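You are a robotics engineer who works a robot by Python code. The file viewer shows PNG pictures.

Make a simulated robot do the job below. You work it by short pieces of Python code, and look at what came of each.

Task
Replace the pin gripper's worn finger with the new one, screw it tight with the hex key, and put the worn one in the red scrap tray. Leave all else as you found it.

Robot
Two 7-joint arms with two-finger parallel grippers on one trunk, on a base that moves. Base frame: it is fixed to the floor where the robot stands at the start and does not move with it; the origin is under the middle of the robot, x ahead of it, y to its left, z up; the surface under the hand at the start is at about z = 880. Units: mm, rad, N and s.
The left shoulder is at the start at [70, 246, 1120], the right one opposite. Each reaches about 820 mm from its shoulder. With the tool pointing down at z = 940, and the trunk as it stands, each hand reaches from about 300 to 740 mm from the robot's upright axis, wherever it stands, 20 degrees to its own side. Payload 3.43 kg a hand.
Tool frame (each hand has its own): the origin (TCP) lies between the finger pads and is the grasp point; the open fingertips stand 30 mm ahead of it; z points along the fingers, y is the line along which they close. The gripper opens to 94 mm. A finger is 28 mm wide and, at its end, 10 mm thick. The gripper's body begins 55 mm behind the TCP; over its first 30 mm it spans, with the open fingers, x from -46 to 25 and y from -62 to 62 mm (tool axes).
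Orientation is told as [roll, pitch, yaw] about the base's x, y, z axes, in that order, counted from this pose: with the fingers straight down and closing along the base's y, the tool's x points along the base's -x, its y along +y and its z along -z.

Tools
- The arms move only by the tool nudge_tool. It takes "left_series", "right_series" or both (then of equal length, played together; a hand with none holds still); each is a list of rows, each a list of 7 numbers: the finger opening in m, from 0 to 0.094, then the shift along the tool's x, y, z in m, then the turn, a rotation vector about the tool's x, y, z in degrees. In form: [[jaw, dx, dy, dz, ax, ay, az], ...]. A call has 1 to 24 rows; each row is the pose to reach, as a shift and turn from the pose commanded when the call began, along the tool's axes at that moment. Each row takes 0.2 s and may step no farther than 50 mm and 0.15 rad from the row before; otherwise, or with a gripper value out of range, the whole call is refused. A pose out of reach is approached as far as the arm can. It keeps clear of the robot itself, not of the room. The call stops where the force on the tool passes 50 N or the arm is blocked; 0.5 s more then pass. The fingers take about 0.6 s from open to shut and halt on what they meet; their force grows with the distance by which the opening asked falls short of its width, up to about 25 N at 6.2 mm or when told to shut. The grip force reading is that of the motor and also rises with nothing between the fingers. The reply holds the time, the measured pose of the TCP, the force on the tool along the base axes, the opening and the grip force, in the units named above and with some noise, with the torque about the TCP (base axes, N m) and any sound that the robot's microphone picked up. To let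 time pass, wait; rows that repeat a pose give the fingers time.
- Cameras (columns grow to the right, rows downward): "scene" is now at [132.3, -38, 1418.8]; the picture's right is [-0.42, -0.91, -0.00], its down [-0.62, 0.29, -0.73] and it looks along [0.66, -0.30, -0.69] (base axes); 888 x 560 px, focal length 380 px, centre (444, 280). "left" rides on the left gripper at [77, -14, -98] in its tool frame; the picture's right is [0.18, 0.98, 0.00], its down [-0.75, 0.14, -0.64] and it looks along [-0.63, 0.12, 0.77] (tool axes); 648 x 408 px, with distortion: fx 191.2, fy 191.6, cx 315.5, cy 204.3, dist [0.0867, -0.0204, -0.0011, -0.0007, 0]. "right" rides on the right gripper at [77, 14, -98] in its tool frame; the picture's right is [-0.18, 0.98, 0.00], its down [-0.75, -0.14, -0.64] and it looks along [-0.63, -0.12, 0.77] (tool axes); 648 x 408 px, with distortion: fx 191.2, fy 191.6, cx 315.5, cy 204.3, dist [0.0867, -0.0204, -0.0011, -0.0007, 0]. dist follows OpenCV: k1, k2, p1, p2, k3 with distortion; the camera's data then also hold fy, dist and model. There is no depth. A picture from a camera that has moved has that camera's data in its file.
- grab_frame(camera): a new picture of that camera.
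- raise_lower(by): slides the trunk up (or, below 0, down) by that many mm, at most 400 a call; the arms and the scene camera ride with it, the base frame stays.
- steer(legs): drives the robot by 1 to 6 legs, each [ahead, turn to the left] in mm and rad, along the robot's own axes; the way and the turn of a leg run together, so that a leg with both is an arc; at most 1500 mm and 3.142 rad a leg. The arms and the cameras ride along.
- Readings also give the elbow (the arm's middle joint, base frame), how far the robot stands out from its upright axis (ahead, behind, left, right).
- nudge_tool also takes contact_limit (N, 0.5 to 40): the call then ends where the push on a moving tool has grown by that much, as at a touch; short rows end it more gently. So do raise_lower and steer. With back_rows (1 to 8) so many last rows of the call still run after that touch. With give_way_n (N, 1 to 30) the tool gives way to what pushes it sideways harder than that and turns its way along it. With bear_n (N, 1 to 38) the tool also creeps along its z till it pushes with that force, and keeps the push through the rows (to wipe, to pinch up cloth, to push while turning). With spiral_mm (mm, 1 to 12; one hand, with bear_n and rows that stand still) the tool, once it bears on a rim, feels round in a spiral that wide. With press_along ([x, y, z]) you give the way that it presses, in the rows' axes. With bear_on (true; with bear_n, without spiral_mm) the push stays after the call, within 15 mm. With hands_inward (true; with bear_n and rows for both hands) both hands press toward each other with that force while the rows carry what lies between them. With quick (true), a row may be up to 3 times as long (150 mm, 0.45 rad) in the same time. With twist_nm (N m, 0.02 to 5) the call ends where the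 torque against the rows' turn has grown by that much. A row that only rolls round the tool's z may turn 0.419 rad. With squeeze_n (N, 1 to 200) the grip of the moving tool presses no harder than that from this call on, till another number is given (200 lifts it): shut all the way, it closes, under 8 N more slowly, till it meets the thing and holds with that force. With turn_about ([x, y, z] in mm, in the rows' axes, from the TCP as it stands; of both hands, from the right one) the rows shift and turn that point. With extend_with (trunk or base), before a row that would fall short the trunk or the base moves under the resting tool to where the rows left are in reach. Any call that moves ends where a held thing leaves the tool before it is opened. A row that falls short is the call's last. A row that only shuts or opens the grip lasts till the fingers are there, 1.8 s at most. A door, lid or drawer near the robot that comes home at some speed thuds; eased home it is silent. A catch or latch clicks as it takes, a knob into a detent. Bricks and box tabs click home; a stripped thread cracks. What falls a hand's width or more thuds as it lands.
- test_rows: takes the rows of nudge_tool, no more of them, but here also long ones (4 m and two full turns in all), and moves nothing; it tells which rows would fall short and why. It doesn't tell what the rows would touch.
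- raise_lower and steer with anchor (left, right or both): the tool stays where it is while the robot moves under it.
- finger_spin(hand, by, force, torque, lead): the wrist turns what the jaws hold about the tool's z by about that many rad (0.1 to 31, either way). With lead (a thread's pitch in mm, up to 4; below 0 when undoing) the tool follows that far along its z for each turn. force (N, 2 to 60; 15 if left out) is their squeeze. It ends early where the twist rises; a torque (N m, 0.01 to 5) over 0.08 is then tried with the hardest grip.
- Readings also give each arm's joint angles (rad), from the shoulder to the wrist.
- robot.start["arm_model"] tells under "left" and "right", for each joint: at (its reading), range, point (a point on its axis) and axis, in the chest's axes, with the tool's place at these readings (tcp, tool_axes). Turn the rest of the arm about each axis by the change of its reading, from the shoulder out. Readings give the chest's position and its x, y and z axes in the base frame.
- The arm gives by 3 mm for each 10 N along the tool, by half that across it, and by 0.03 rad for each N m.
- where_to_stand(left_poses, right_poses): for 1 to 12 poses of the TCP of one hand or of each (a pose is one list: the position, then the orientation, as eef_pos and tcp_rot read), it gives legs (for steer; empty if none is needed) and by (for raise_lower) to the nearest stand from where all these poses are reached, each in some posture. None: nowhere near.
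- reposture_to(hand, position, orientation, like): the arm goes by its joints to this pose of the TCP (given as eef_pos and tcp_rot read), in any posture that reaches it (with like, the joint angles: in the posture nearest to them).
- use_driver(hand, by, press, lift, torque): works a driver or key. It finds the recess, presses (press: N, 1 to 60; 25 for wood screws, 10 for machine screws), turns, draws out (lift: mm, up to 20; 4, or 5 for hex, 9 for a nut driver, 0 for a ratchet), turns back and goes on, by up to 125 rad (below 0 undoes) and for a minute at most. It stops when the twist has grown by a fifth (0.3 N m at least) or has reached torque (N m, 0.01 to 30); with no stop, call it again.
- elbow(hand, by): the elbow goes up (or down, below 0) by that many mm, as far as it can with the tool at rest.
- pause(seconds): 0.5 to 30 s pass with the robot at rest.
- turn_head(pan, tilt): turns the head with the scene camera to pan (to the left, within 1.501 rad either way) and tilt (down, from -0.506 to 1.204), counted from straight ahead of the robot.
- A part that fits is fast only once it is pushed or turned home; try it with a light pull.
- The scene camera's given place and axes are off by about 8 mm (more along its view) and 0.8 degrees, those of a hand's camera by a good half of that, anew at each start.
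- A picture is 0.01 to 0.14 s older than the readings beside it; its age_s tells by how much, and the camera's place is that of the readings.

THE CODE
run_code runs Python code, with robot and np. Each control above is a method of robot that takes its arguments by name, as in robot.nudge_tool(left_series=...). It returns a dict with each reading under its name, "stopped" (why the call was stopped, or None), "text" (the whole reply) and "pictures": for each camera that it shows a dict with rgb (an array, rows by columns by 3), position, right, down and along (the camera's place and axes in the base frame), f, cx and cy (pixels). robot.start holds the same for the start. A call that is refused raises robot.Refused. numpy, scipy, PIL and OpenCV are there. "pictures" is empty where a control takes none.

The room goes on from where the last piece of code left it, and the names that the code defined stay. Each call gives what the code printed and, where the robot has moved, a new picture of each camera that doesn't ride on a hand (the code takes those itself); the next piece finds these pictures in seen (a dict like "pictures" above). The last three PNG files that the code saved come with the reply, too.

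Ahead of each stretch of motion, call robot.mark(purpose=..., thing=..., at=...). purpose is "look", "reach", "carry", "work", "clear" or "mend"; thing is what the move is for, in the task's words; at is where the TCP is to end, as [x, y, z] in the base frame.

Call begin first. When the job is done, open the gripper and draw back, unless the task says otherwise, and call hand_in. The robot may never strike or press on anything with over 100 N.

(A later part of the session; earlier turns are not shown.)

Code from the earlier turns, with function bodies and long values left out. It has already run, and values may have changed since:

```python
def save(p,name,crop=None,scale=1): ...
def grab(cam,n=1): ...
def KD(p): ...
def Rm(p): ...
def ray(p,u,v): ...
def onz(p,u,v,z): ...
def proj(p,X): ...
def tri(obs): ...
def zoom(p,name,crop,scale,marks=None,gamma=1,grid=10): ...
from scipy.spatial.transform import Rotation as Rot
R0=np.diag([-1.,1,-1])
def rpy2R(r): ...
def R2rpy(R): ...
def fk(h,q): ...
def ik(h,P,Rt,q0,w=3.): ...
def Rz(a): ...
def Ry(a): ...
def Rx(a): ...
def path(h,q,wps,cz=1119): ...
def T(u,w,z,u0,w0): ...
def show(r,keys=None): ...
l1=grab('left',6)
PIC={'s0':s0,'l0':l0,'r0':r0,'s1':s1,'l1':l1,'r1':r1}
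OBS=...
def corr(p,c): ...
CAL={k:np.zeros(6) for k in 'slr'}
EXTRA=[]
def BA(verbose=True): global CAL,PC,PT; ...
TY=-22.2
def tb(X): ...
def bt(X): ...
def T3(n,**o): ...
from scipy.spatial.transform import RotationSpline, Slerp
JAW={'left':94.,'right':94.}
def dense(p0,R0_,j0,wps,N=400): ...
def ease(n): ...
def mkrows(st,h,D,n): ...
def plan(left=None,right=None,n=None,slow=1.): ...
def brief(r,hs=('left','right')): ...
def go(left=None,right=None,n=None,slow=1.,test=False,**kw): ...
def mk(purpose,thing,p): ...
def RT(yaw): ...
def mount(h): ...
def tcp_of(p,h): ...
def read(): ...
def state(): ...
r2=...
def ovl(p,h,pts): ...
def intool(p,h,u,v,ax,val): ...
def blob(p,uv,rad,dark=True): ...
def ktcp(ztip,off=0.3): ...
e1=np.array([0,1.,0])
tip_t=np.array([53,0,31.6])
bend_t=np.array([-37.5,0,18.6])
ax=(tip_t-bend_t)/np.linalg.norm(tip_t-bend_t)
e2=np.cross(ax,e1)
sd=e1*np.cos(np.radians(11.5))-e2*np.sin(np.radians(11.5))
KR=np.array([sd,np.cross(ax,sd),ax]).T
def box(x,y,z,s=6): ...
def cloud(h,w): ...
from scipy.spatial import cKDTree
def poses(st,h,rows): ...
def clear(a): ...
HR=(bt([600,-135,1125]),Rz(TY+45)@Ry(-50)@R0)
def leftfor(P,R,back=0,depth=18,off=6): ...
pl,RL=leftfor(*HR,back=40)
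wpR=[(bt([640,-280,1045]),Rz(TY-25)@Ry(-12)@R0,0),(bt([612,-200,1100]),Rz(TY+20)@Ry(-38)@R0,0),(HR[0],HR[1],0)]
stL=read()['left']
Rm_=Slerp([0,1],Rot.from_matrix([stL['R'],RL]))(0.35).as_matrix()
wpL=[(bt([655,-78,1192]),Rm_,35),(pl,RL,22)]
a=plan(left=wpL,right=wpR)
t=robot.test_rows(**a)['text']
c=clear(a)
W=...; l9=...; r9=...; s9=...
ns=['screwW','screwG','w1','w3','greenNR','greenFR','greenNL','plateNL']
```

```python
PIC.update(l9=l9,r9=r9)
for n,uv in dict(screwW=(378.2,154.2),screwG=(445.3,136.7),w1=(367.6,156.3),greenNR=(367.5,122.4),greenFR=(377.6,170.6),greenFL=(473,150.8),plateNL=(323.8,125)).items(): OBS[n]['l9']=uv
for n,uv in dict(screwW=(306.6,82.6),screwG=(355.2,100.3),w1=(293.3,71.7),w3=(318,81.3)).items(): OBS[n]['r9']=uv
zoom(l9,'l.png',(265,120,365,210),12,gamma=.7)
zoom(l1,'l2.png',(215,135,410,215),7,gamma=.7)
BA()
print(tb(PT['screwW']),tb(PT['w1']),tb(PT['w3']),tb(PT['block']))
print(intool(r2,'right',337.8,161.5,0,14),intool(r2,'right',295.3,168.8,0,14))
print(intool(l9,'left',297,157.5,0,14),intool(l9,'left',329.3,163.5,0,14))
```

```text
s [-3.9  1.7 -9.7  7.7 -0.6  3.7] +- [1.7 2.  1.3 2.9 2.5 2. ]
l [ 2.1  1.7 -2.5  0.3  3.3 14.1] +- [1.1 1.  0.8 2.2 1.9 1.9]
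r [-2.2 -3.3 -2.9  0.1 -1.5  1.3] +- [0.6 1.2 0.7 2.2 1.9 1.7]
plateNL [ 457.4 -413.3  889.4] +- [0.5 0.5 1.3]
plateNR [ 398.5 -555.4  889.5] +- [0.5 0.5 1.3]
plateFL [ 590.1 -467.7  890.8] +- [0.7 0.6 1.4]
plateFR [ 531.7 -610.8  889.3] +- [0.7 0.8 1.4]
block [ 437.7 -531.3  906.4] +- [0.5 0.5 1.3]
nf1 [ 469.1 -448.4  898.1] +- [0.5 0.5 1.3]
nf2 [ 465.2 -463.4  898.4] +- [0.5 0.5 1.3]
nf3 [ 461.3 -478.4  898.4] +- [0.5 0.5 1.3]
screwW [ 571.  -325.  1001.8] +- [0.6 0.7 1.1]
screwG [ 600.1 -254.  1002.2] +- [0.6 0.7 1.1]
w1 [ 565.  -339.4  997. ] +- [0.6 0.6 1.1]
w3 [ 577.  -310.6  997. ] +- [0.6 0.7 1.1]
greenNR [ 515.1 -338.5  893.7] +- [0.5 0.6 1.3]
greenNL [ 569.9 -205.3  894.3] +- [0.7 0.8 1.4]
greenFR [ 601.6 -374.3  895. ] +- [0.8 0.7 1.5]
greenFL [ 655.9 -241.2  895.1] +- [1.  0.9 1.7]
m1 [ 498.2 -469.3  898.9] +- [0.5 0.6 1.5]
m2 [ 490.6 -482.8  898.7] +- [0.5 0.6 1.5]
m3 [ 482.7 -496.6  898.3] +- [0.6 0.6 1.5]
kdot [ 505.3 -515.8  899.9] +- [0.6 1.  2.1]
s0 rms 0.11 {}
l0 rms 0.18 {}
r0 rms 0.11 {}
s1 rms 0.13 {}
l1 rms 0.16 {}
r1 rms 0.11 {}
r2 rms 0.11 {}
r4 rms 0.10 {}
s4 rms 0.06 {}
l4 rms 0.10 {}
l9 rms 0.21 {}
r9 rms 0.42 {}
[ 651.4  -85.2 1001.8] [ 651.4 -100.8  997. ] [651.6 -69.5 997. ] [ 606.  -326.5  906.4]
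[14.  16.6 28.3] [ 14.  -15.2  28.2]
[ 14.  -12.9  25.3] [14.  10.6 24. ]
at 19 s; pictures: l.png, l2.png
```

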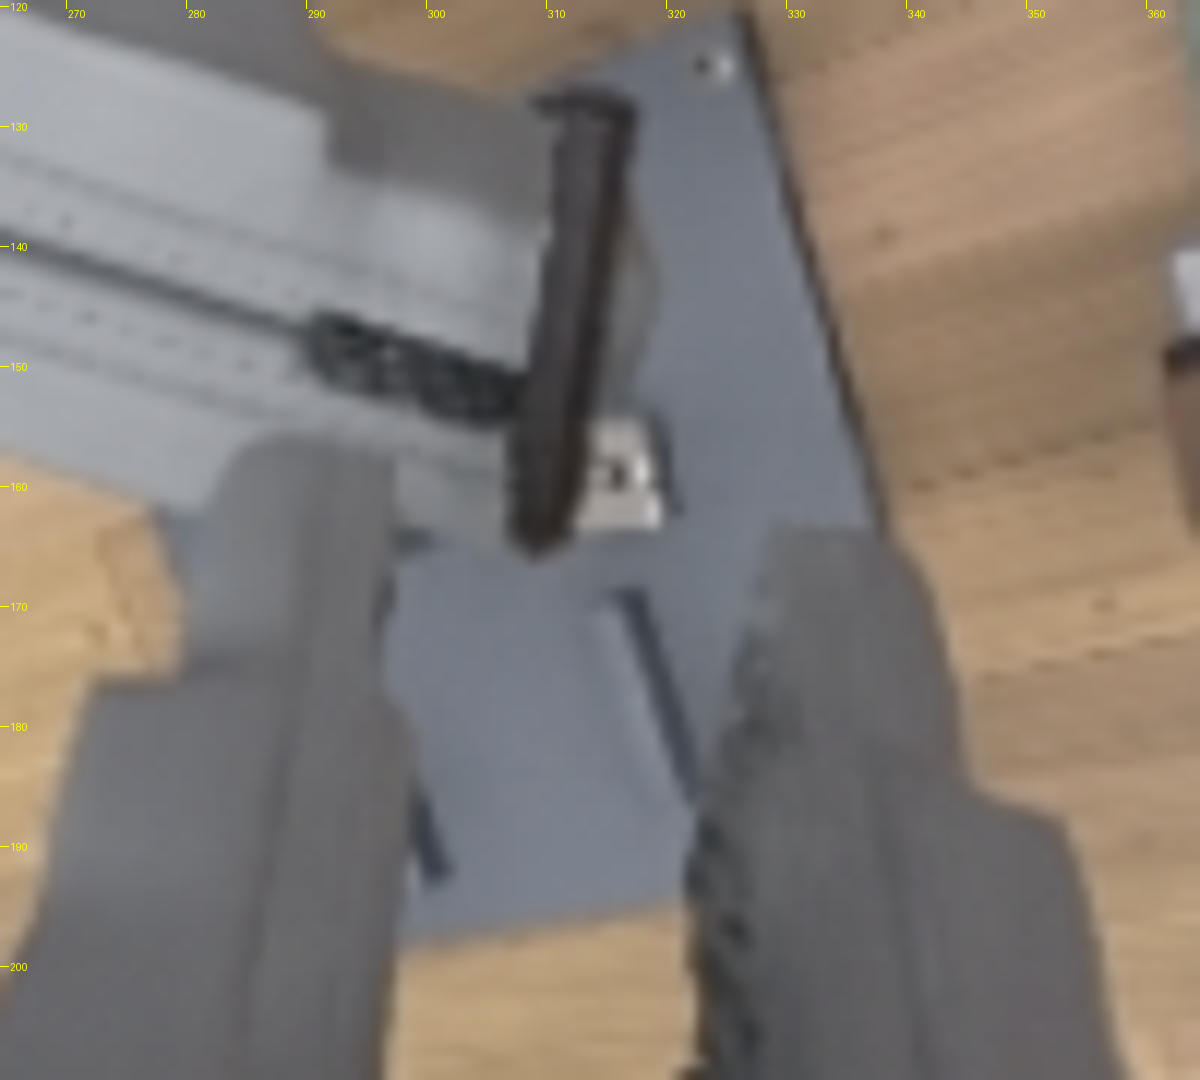

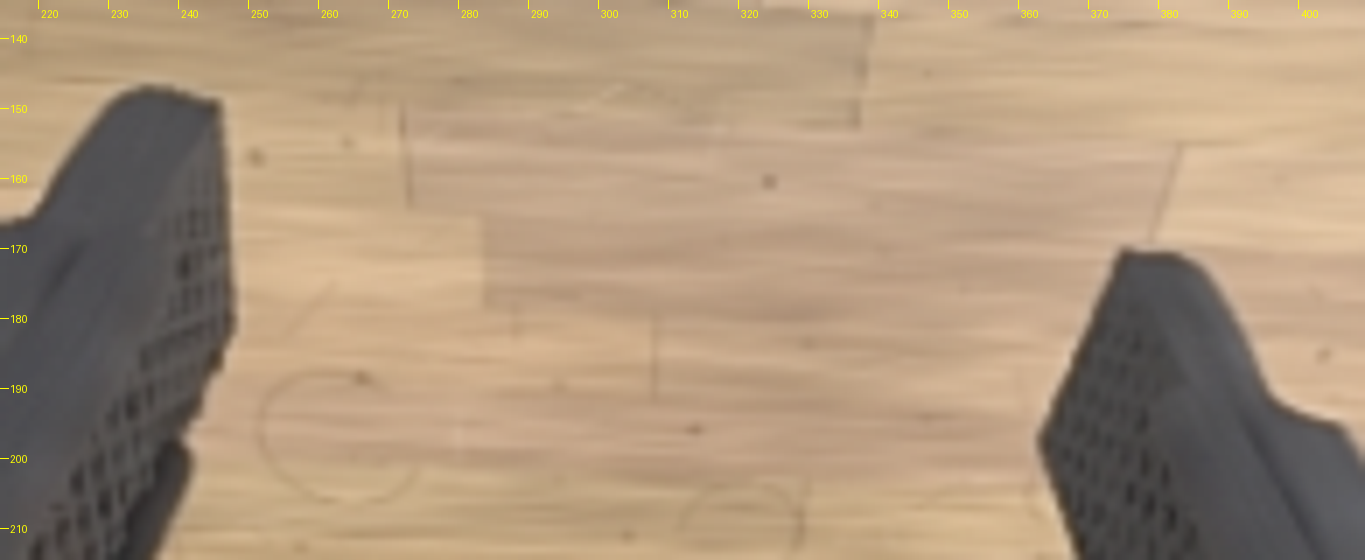

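```python
FING=[('right',30.1,1,(337.8,161.5)),('right',30.1,-1,(295.3,168.8)),('right',94,1,(383,154)),('right',94,-1,(255.5,176)),
      ('left',22,-1,(297.2,157.3)),('left',22,1,(328.7,163.2)),('left',94,-1,(246,149)),('left',94,1,(374.8,170))]
def toolcam(h,c):
    m,M=mount(h); q={k:v for k,v in l1.items()}; q['position']=m; q['right'],q['down'],q['along']=M.T; return corr(q,c)
def fing(c,P,det=False):
    # shared corner offsets solved linearly inside
    def e(x): return np.concatenate([(proj(toolcam(h,c[h[0]]),[14+x[0],s*(w/2+.5+x[1]),29.3+x[2]])[0]-uv)/.35 for h,w,s,uv in FING]+[x/np.array([.7,.5,.7])])
    e0=e(np.zeros(3)); J=np.array([e(v)-e0 for v in np.eye(3)]).T; x=np.linalg.lstsq(J,-e0,rcond=None)[0]
    if det: print(x,(e0+J@x)*.35)
    return e0+J@x
EXTRA[:]=[fing]
BA(); fing(CAL,PT,True)
print(tb(PT['screwW']),tb(PT['w1']),tb(PT['w3']),tb(PT['block']))
```

```text
s [ -4.2   2.4 -10.1   8.3  -0.1   2.9] +- [1.5 1.8 1.2 2.8 2.5 1.8]
l [ 3.3  0.7 -2.6 -0.3  1.8 12. ] +- [0.3 0.7 0.6 1.8 1.7 1.4]
r [-2.9 -3.  -3.1  0.7 -0.5  1.2] +- [0.3 0.7 0.5 1.9 1.7 1.4]
plateNL [ 457.  -413.1  889.5] +- [0.3 0.4 0.8]
plateNR [ 398.1 -555.3  889.6] +- [0.4 0.5 0.9]
plateFL [ 589.7 -467.5  891.1] +- [0.4 0.5 1. ]
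plateFR [ 531.4 -610.8  889.5] +- [0.5 0.8 1.1]
block [ 437.4 -531.2  906.6] +- [0.4 0.4 0.9]
nf1 [ 468.7 -448.3  898.2] +- [0.3 0.4 0.9]
nf2 [ 464.8 -463.3  898.5] +- [0.4 0.4 0.9]
nf3 [ 460.9 -478.3  898.5] +- [0.4 0.4 0.9]
screwW [ 570.6 -324.7 1001.7] +- [0.4 0.4 0.7]
screwG [ 599.6 -253.6 1002.2] +- [0.5 0.4 0.7]
w1 [ 564.6 -339.1  997. ] +- [0.4 0.4 0.7]
w3 [ 576.6 -310.3  997. ] +- [0.5 0.4 0.7]
greenNR [ 514.7 -338.4  893.8] +- [0.4 0.4 0.8]
greenNL [ 569.3 -205.   894.4] +- [0.5 0.5 0.9]
greenFR [ 601.2 -374.   895.1] +- [0.6 0.5 1.1]
greenFL [ 655.2 -240.9  895.3] +- [0.8 0.6 1.3]
m1 [ 497.8 -469.1  899.1] +- [0.4 0.5 1.1]
m2 [ 490.2 -482.7  898.9] +- [0.4 0.5 1.1]
m3 [ 482.3 -496.4  898.5] +- [0.4 0.6 1.1]
kdot [ 505.  -515.6  900.2] +- [0.4 1.  1.9]
s0 rms 0.11 {}
l0 rms 0.20 {}
r0 rms 0.12 {}
s1 rms 0.14 {}
l1 rms 0.16 {}
r1 rms 0.11 {}
r2 rms 0.12 {}
r4 rms 0.12 {}
s4 rms 0.07 {}
l4 rms 0.11 {}
l9 rms 0.25 {}
r9 rms 0.43 {}
[-1.   0.4  0.1] [-0.1  0.4  0.2  0.3 -0.1 -0.1 -0.4 -0.4  0.1  0.4  0.2 -0.4  0.   0.
 -0.  -0.2 -0.5  0.3  0. ]
[ 650.9  -85.  1001.7] [ 650.9 -100.7  997. ] [651.1 -69.4 997. ] [ 605.7 -326.6  906.6]
at 19 s; pictures: none, as the robot has not moved
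```

```python
st=read(); P,R=st['right']['p'],st['right']['R']; W=[P+R@x for x in (tip_t,bend_t,bend_t+33.8*sd)]
print(proj(PC['l9'],W),proj(corr(s9,CAL['s']),W))
pl,RL=leftfor(P,R,back=0,depth=18,off=5.5); pl=pl+RL[:,1]*0.5
a=plan(left=[(pl,RL,13)],n=6); print(clear(a))
mk('reach','hex key',pl)
r=go(left=[(pl,RL,13)],n=6,contact_limit=4); st=state(); print(st['left']['R'].T@(pl-st['left']['p']))
s10=grab('scene',3); l10=grab('left',3); r10=grab('right',3)
P,R=st['right']['p'],st['right']['R']; W=[P+R@x for x in (tip_t,bend_t,bend_t+33.8*sd)]
print([st['left']['R'].T@(x-st['left']['p']) for x in W])
zoom(l10,'l.png',(250,105,370,225),9,gamma=.6,marks=proj(corr(l10,CAL['l']),W))
zoom(s10,'s.png',(420,165,540,285),9,gamma=.6,marks=proj(corr(s10,CAL['s']),W))
```

```text
[[309.7 129.8]
 [308.2 166.4]
 [314.5 127.1]] [[500.5 273.1]
 [470.  211.1]
 [460.2 226.5]]
[36, 28, 20, 12, 5, 3]
t 21.0 stopped: None
  left tb [ 627.5 -100.7 1152.9] rot [-31.1   6.1 -35. ] F [0.3, -0.2, 0.3] M [0.0, 0.0, -0.01] w 13.0 g 0.0 q [2.32, 0.09, 1.02, 1.17, 0.36, -1.74, 0.87]
  > left joints allow a turn about the tool's z of: [5.061, -2.443]
left tb [625.96, -100.82, 1154.1] rot [-31.1, 6.16, -35.0]
right tb [598.35, -134.42, 1126.63] rot [0.13, -50.16, 45.37]
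[-0.1  1.  -0.9]
[array([ -4.5,   0.4, 103.1]), array([-4.1,  0.5, 11.6]), array([29.7,  0.4, 11.8])]
at 21 s; pictures: scene, l.png, s.png
```

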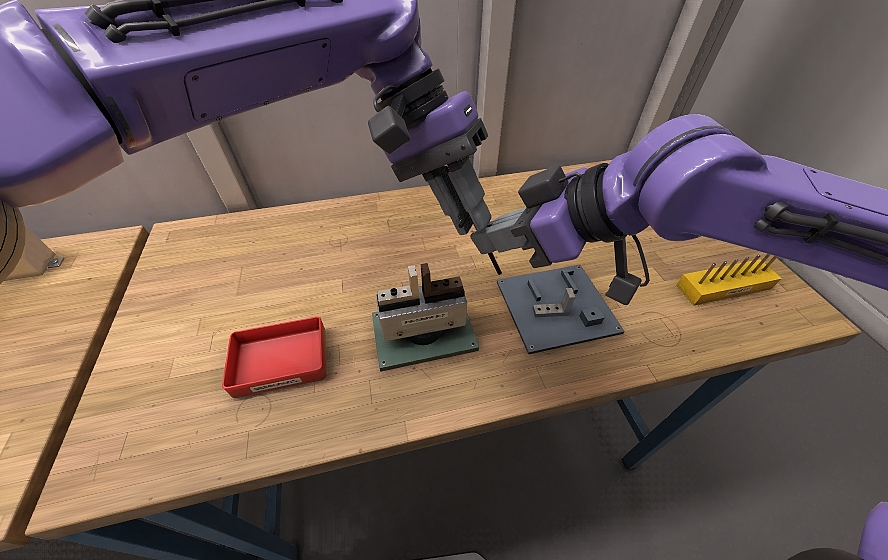

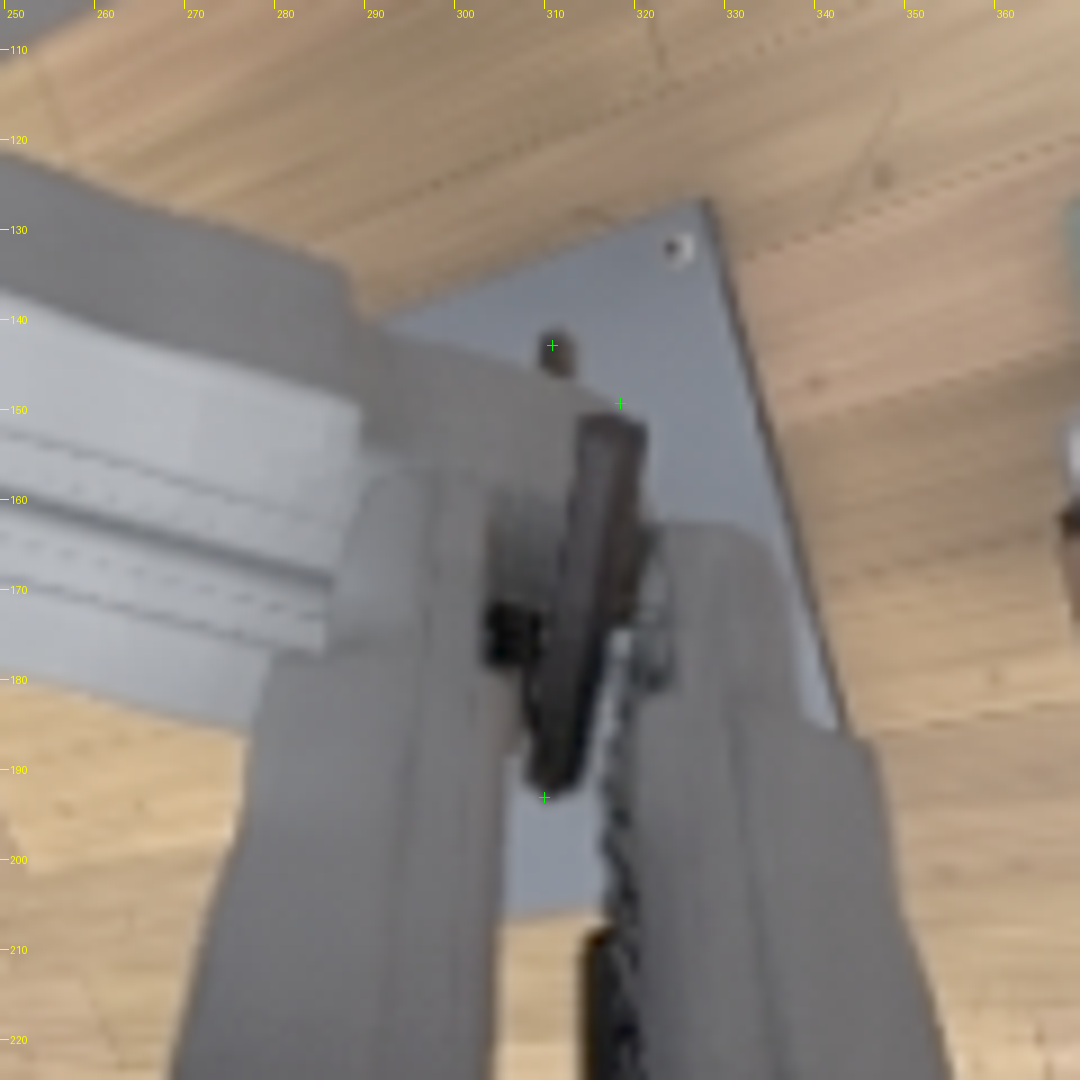

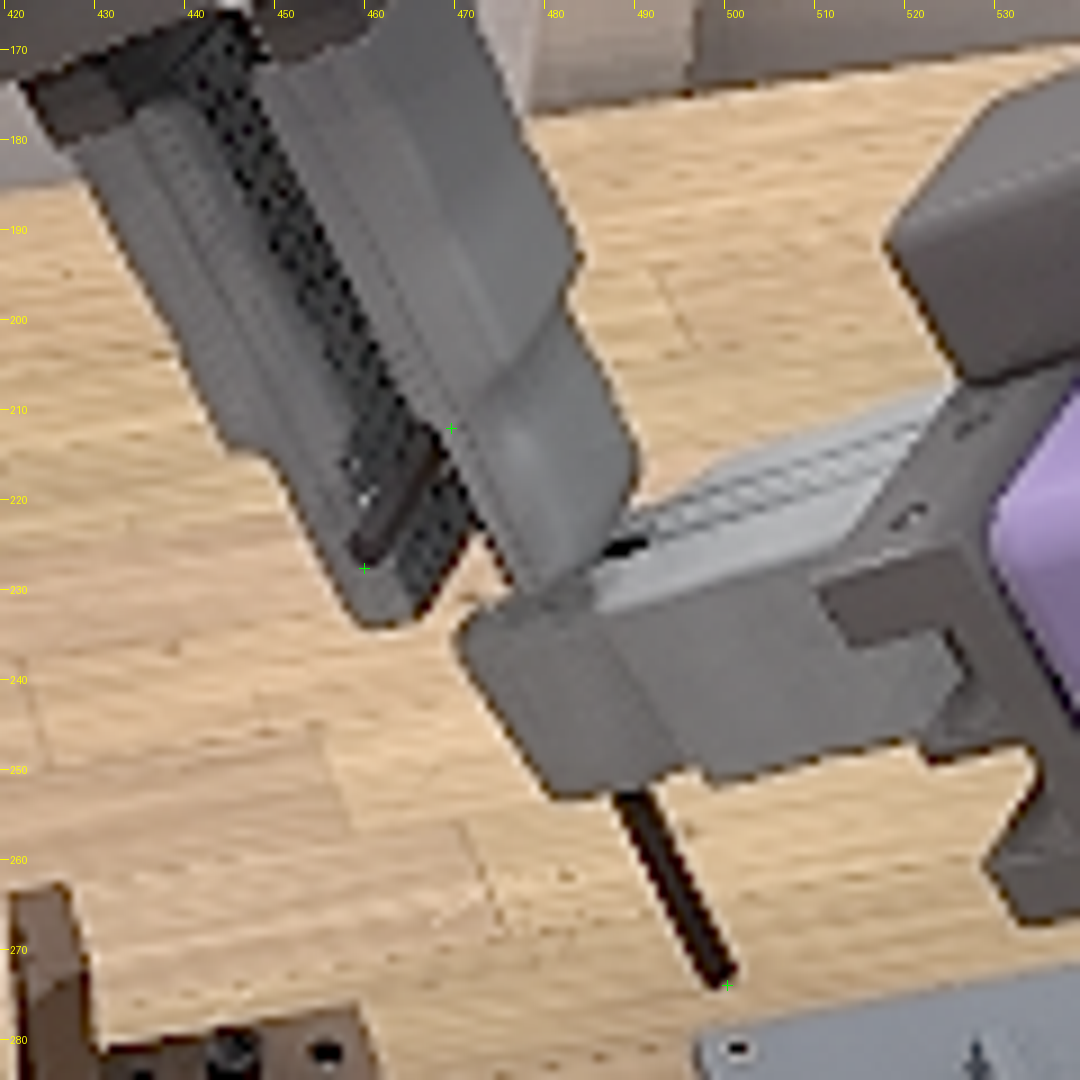

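```python
mk('reach','hex key',st['left']['p'])
r=robot.nudge_tool(left_series=[[0.009,0.0015,0.0005,0,0,0,0],[0,0.0015,0.0005,0,0,0,0],[0,0.0015,0.0005,0,0,0,0]]); JAW['left']=0; brief(r)
st=state(); HO={h:dict(st[h]) for h in st}
if 2<r['left_grip_width']<7 and r['left_grip_force']>20:
    mk('clear','hex key',st['right']['p'])
    r=robot.nudge_tool(right_series=[[0.016,0,0,0,0,0,0],[0.016,0,0,-0.004,0,0,0],[0.016,0,0,-0.02,0,0,0],[0.016,0,0,-0.03,0,0,0]]); JAW['right']=16; brief(r)
    st=state()
    s11=grab('scene',4); l11=grab('left',4); r11=grab('right',4)
    zoom(l11,'l.png',(250,105,370,225),9,gamma=.6)
    zoom(s11,'s.png',(420,165,540,285),9,gamma=.6)
    zoom(r11,'r.png',(260,70,400,230),7,gamma=.6)
```

```text
t 21.9 stopped: None
  left tb [ 626.7  -99.4 1152.1] rot [-31.1   6.1 -34.8] F [0.9, -3.4, -0.1] M [0.02, -0.02, 0.15] w 4.5 g 24.8 q [2.32, 0.1, 1.02, 1.18, 0.36, -1.73, 0.87]
  right tb [ 598.4 -134.8 1126.5] rot [  0.1 -50.1  45.5] F [-0.7, 2.6, -0.9] M [-0.06, 0.04, -0.02] w 4.8 g 25.4 q [2.2, 1.19, 1.36, 2.29, -1.09, -0.98, 0.52]
  > left joints allow a turn about the tool's z of: [5.061, -2.443]
left tb [626.11, -98.61, 1153.06] rot [-31.03, 6.16, -34.72]
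right tb [599.59, -135.04, 1126.19] rot [0.13, -50.14, 45.34]
t 23.4 stopped: None
  left tb [ 626.1  -99.3 1152.2] rot [-31.1   6.1 -35. ] F [-0.4, 0.1, -0.2] M [0.03, -0.02, 0.01] w 4.4 g 25.1 q [2.32, 0.1, 1.02, 1.18, 0.36, -1.73, 0.87]
  right tb [ 581.3 -151.1 1145.2] rot [  0.1 -50.1  45.5] F [-0.5, 0.0, -0.4] M [0.01, -0.02, 0.0] w 15.9 g 0.0 q [2.25, 1.26, 1.39, 2.31, -0.98, -1.06, 0.49]
  > right joints allow a turn about the tool's z of: [2.793, -3.491]
left tb [625.52, -99.53, 1153.7] rot [-31.07, 6.32, -35.0]
right tb [581.07, -151.25, 1144.86] rot [-0.0, -50.12, 45.39]
at 23 s; pictures: scene, l.png, s.png, r.png
```

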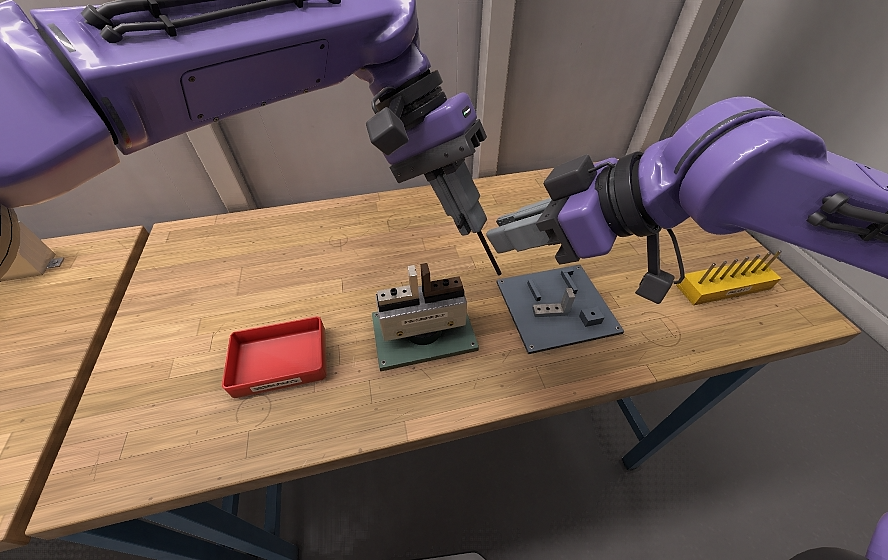

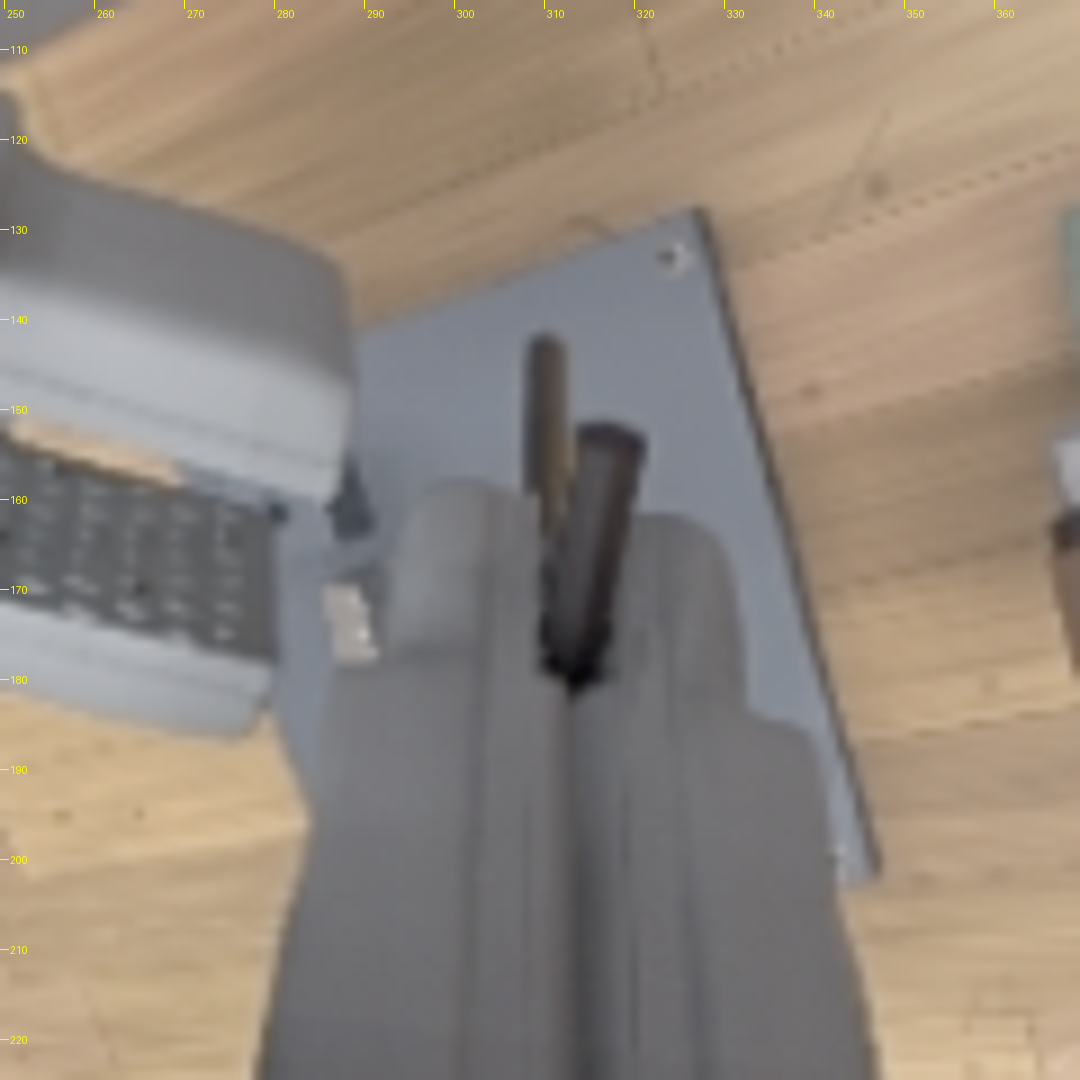

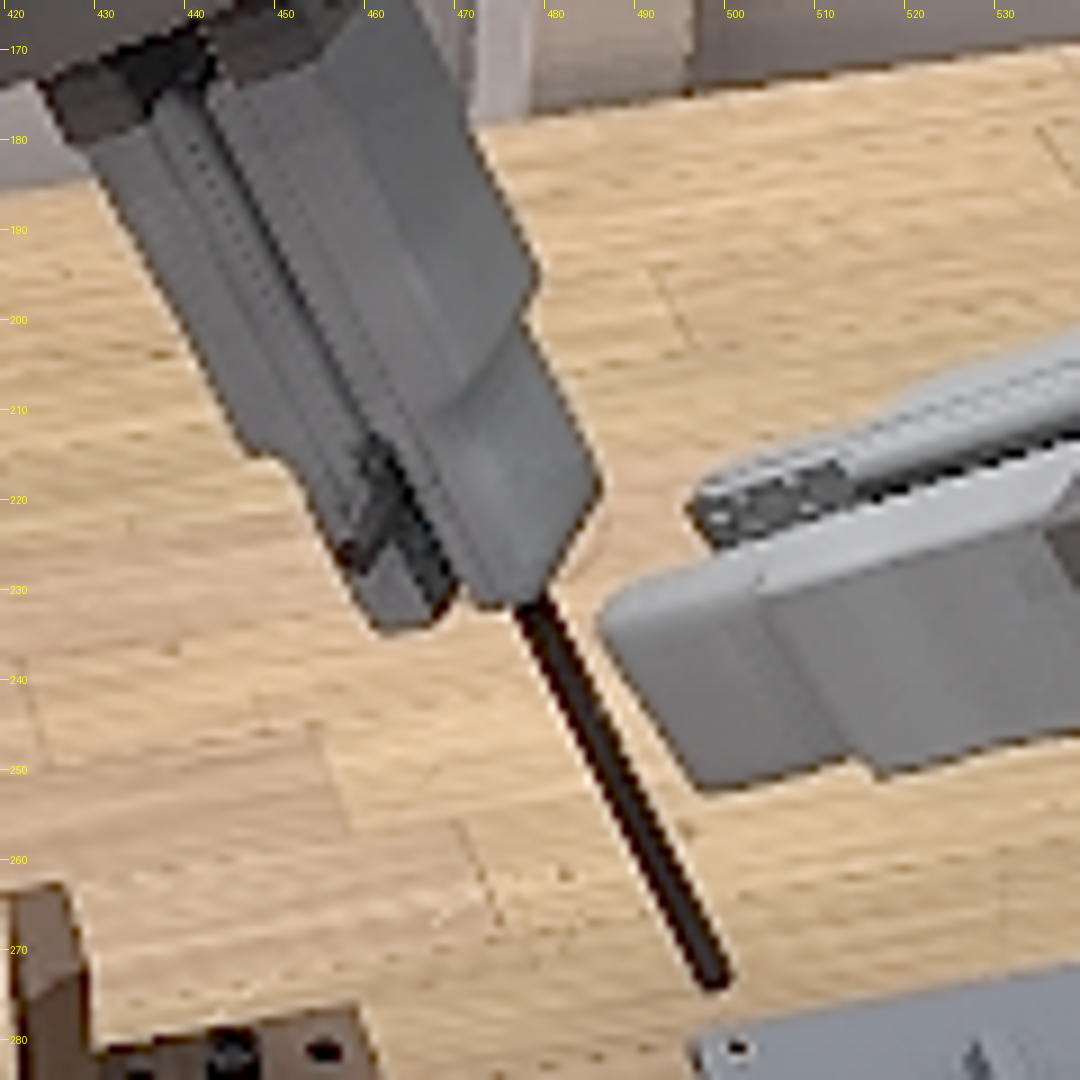

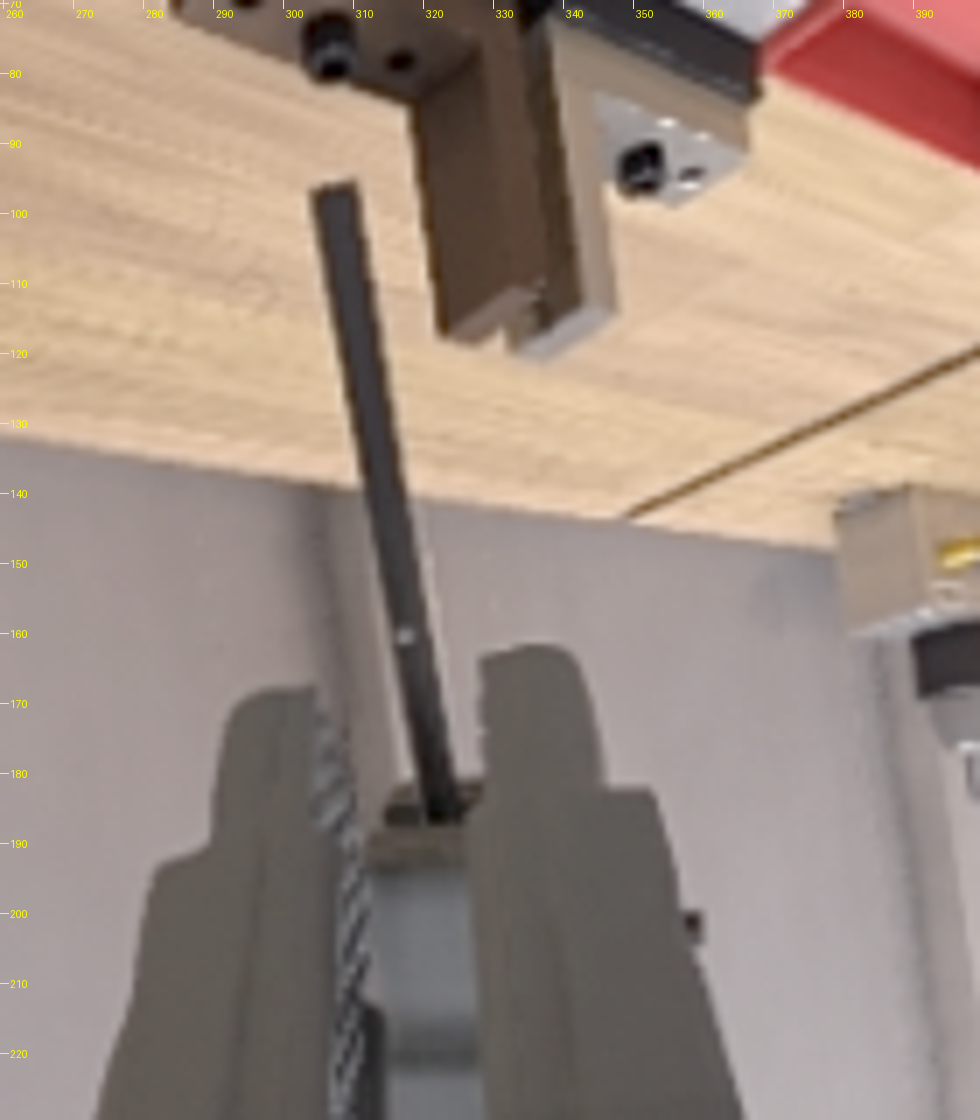

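```python
def C(p,c): return corr(p,CAL[c])
X,e=tri([(C(r11,'r'),307.2,96),(C(l11,'l'),310.2,143.3),(C(s11,'s'),498.9,273.6)]); PL,RLc=tcp_of(l11,'left')
print(RLc.T@(X-PL),np.array(e))
X,e=tri([(C(r11,'r'),307.2,96),(C(l11,'l'),310.2,143.3)]); print(RLc.T@(X-PL),np.array(e))
print('y=0:',intool(r11,'right',307.2,96,1,0))
for uv in ((307.2,96),(317.3,160.4),(322.3,186)):
    o,d=ray(C(r11,'r'),*uv); o=RLc.T@(o-PL); d=RLc.T@d; print(o+d*(0-o[1])/d[1])
o,d=ray(C(r11,'r'),359.8,202); o=RLc.T@(o-PL); d=RLc.T@d; print('short end',o+d*(0-o[1])/d[1])
print(intool(l11,'left',310.2,143.3,2,103))
```

```text
[ -5.1   0.1 102.7] [0.6 0.5 0.9]
[ -5.   -0.2 103.3] [0.1 0.1]
y=0: [50.4  0.  69.3]
[ -5.    0.  103.3]
[-5.9  0.  54.9]
[-5.4  0.  29.6]
short end [28.2  0.  10.4]
[ -5.   -0.3 103. ]
at 23 s; pictures: none, as the robot has not moved
```

```python
TIP=np.array([-5.1,0,103.2])
def keyat(X,R): return np.array(X)-R@TIP
Rs=RT(-45); S=PT['screwW'].copy()
pl=keyat(S+[0,0,7],Rs)
WAIT=(bt([612,-190,1035]),Rz(TY+70)@Ry(-35)@R0)
st=read()
wpL=[(keyat(S+bt([-8,-8,45]),Rs),Slerp([0,1],Rot.from_matrix([st['left']['R'],Rs]))(0.9).as_matrix(),0),(pl,Rs,0)]
wpR=[(bt([580,-195,1115]),Rz(TY+55)@Ry(-45)@R0,20),(WAIT[0],WAIT[1],20)]
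a=plan(left=wpL,right=wpR,slow=1.3); t=robot.test_rows(**a)['text']; c=clear(a); print(len(a['left_series']),t,c)
for p_,R_,w_ in poses(st,'left',a['left_series']): print(tb(p_+R_@TIP))
if 'every row' in t and min(c)>=15:
    mk('carry','hex key',pl); r=go(left=wpL,right=wpR,slow=1.3); st=state()
    tipw=st['left']['p']+st['left']['R']@TIP; print(tb(tipw),tb(S))
    s12=grab('scene',4); l12=grab('left',4); r12=grab('right',4)
    for p,c in ((l12,'l'),(s12,'s'),(r12,'r')):
        m=proj(C(p,c),[S,tipw,PT['w1'],PT['w3'],PT['screwG']]); print(c,m.tolist()); u,v=m[0].astype(int)
        zoom(p,c+'.png',(u-40,v-40,u+40,v+40),12,gamma=.5,marks=m)
```

```text
8 every row is in reach [22, 46, 62, 74, 76, 75, 66, 61]
[ 594.1 -137.  1062.7]
[ 600.8 -129.9 1058.6]
[ 609.  -122.1 1054.9]
[ 618.3 -113.8 1051.7]
[ 628.5 -105.  1049. ]
[ 639.7  -95.6 1045.7]
[ 647.5  -88.3 1021.1]
[ 650.9  -85.  1008.7]
t 25.5 stopped: None
  left tb [ 649.1  -82.2 1113.6] rot [ -0.2  -0.2 -45. ] F [-0.2, 0.0, -0.1] M [0.0, 0.01, 0.0] w 4.4 g 25.0 q [2.43, -0.05, 0.95, 1.24, -0.02, -1.7, 0.76]
  right tb [ 613.9 -187.2 1033.9] rot [  0.2 -35.3  69.9] F [-0.9, -0.3, 0.4] M [0.0, 0.0, 0.01] w 19.7 g 0.0 q [1.96, 1.16, 1.34, 2.04, -0.72, -1.27, -0.19]
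  > left joints allow a turn about the tool's z of: [4.712, -1.571]
  > right joints allow a turn about the tool's z of: [4.538, -2.967]
left tb [647.42, -81.82, 1114.14] rot [-0.19, -0.21, -44.96]
right tb [613.08, -189.11, 1034.67] rot [0.38, -35.14, 69.77]
[ 651.1  -85.9 1011. ] [ 650.9  -85.  1001.7]
l [[311.1458764063663, 139.38559179787183], [310.4472679011555, 143.31919363323843], [300.37605718403165, 145.38113186532647], [322.66965548503265, 129.74324268376876], [376.3175085858582, 92.79830145526415]]
s [[445.32228993450474, 281.36184623120073], [445.9121392964543, 276.9376372012376], [455.6224425129376, 281.6019370336204], [434.9360823578347, 285.33487608094924], [393.00764782133064, 290.7730055389654]]
r [[328.1112665384523, 200.8563003687007], [328.66361375380524, 207.75373473413134], [322.17120628852285, 194.5628472472529], [332.4106957364719, 199.80601780547406], [348.1764020098188, 210.48679082092914]]
at 25 s; pictures: scene, l.png, s.png, r.png
```

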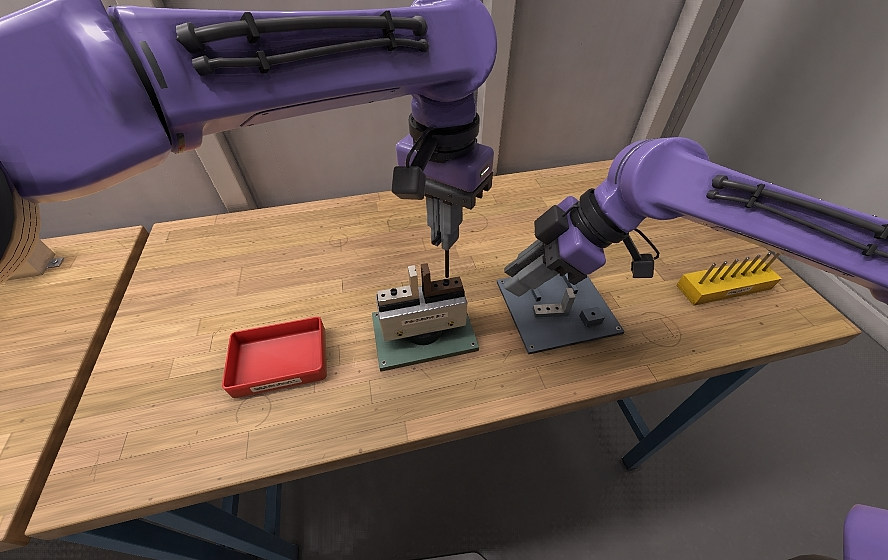

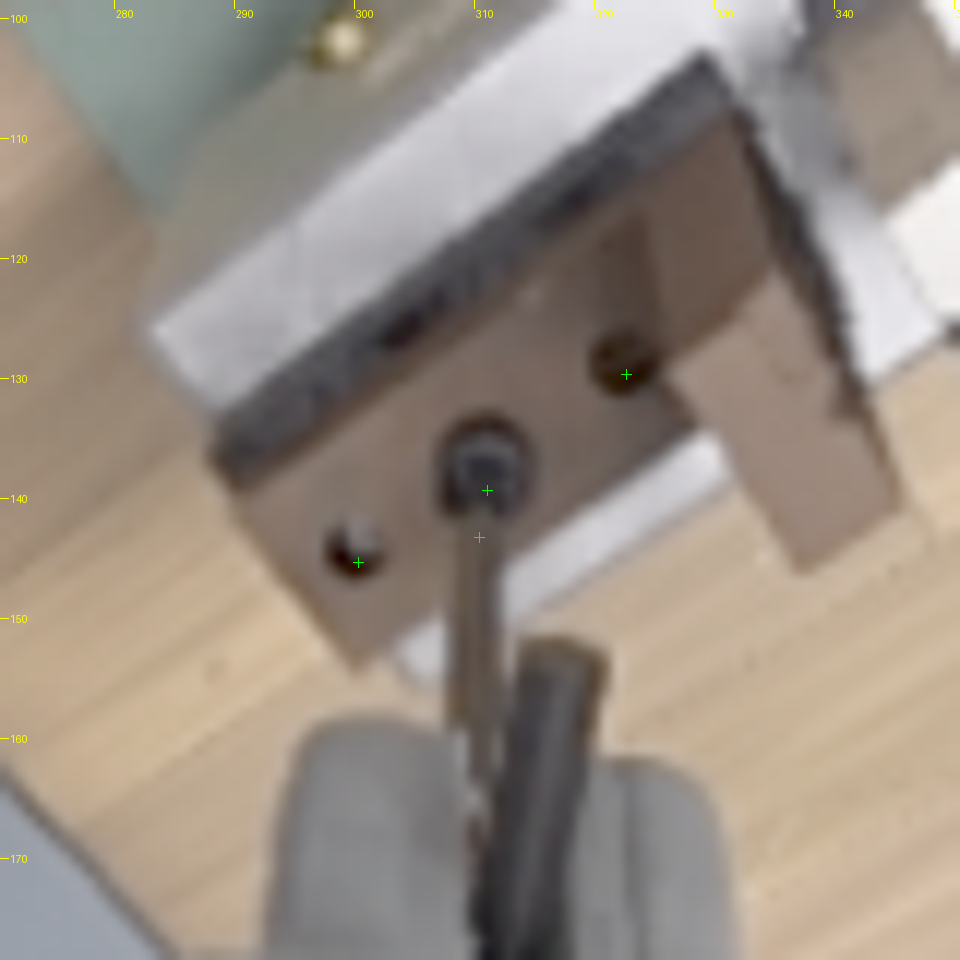

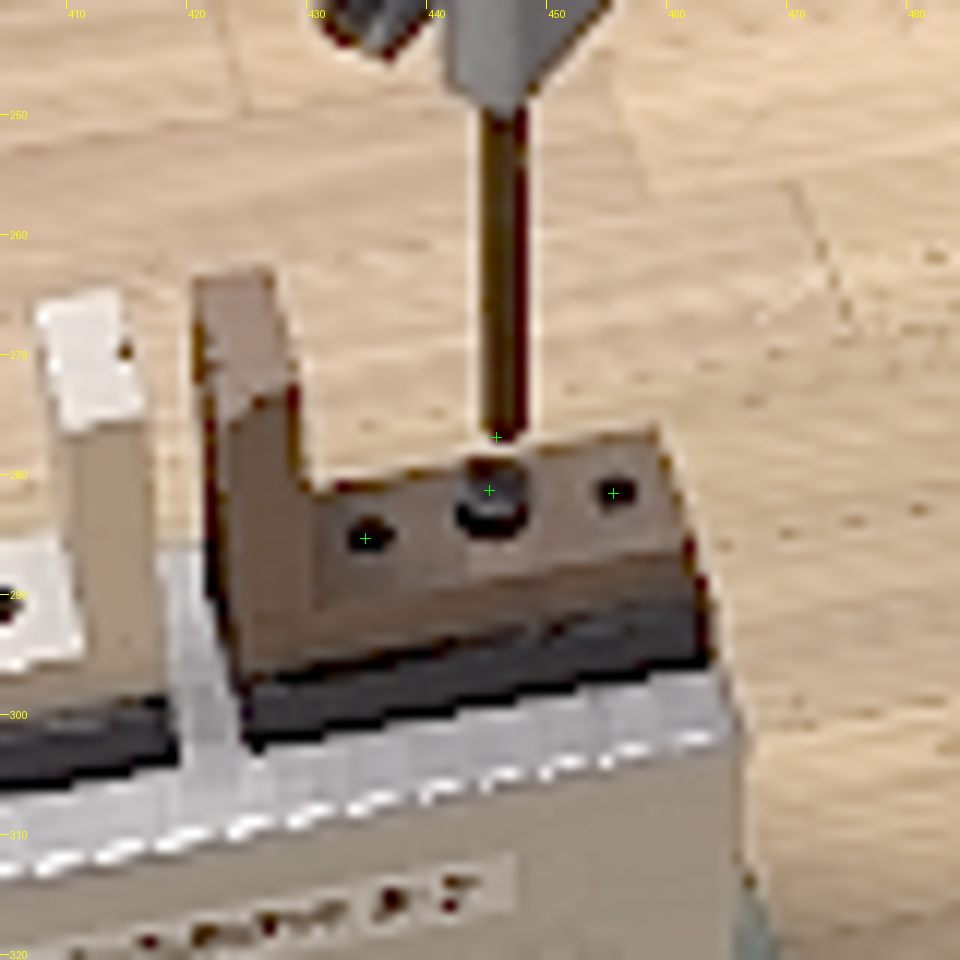

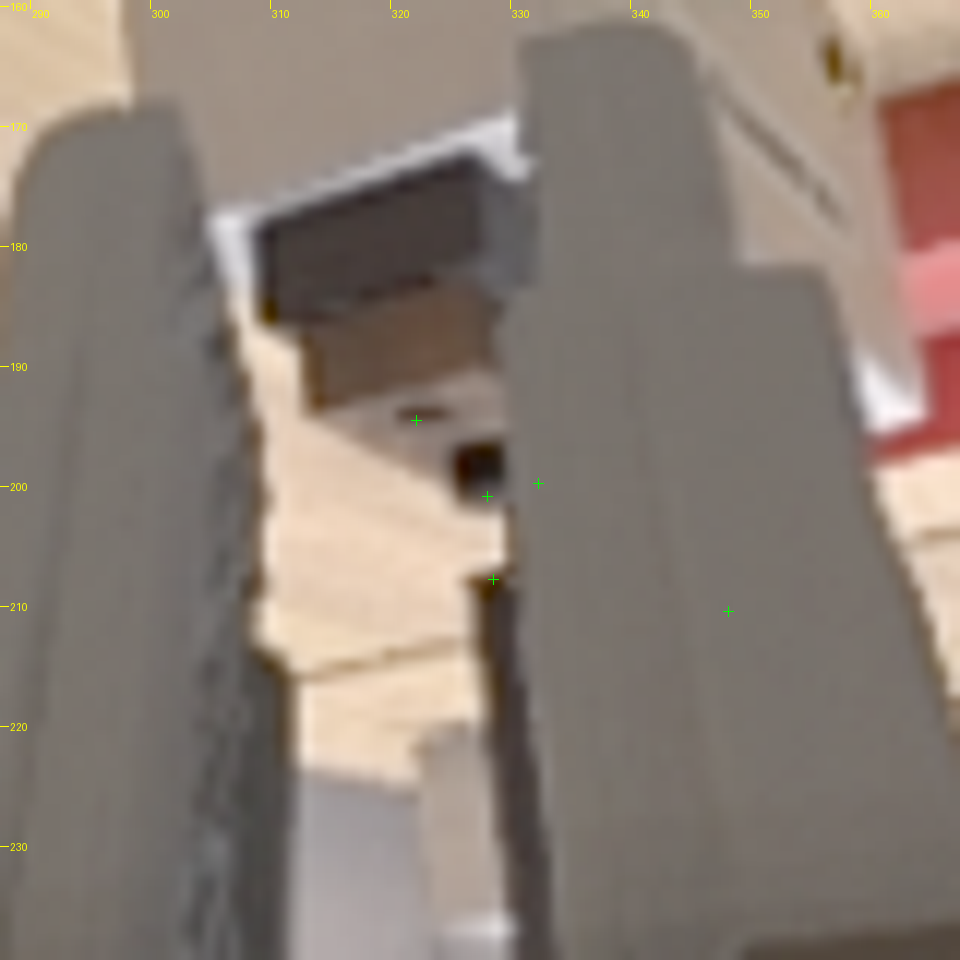

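```python
st=read(); pl=st['left']['p']+bt([-0.8,1.2,-2])
mk('work',"worn finger's screw",pl)
r=go(left=[(pl,Rs,0)],n=1); st=state(); print(tb(st['left']['p']+st['left']['R']@TIP))
r=robot.use_driver(hand='left',by=-19,press=10,lift=5); brief(r,['left'])
def lookscrew(tag=None,extra=[]):
    st=state(); tipw=st['left']['p']+st['left']['R']@TIP; print('tip',tb(tipw))
    o={}
    for cam in ('left','scene','right'):
        p=grab(cam,4); c=cam[0]; o[c]=p
        m=proj(C(p,c),[S,tipw,PT['w1'],PT['w3']]+extra); u,v=m[0].astype(int)
        zoom(p,c+'.png',(u-45,v-45,u+45,v+45),10,gamma=.5,marks=m)
    return o
o13=lookscrew()
```

```text
t 26.2 stopped: None
  left tb [ 647.6  -80.8 1109.7] rot [  0.2   0.1 -45. ] F [-1.1, 0.1, 1.1] M [0.03, -0.02, -0.01] w 4.4 g 25.3 q [2.43, -0.05, 0.94, 1.25, -0.02, -1.7, 0.76]
  > left joints allow a turn about the tool's z of: [4.712, -1.571]
left tb [648.27, -79.7, 1111.3] rot [0.23, 0.12, -44.92]
right tb [613.59, -189.26, 1034.39] rot [0.35, -35.15, 69.71]
[ 652.   -82.9 1008.1]
t 84.9 stopped: None
  left tb [ 651.9  -86.2 1110.9] rot [   0.2    2.8 -148.1] F [0.3, -0.7, -0.5] M [-0.01, -0.02, 0.01] w 4.4 g 24.6 q [2.42, -0.06, 0.98, 1.22, -0.07, -1.74, -0.99]
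  > turned: -7.592
left tb [650.95, -85.68, 1112.72] rot [0.2, 2.94, -148.14]
right tb [613.5, -189.29, 1034.62] rot [0.35, -35.16, 69.71]
tip [ 651.3  -85.9 1009.4]
at 85 s; pictures: scene, l.png, s.png, r.png
```

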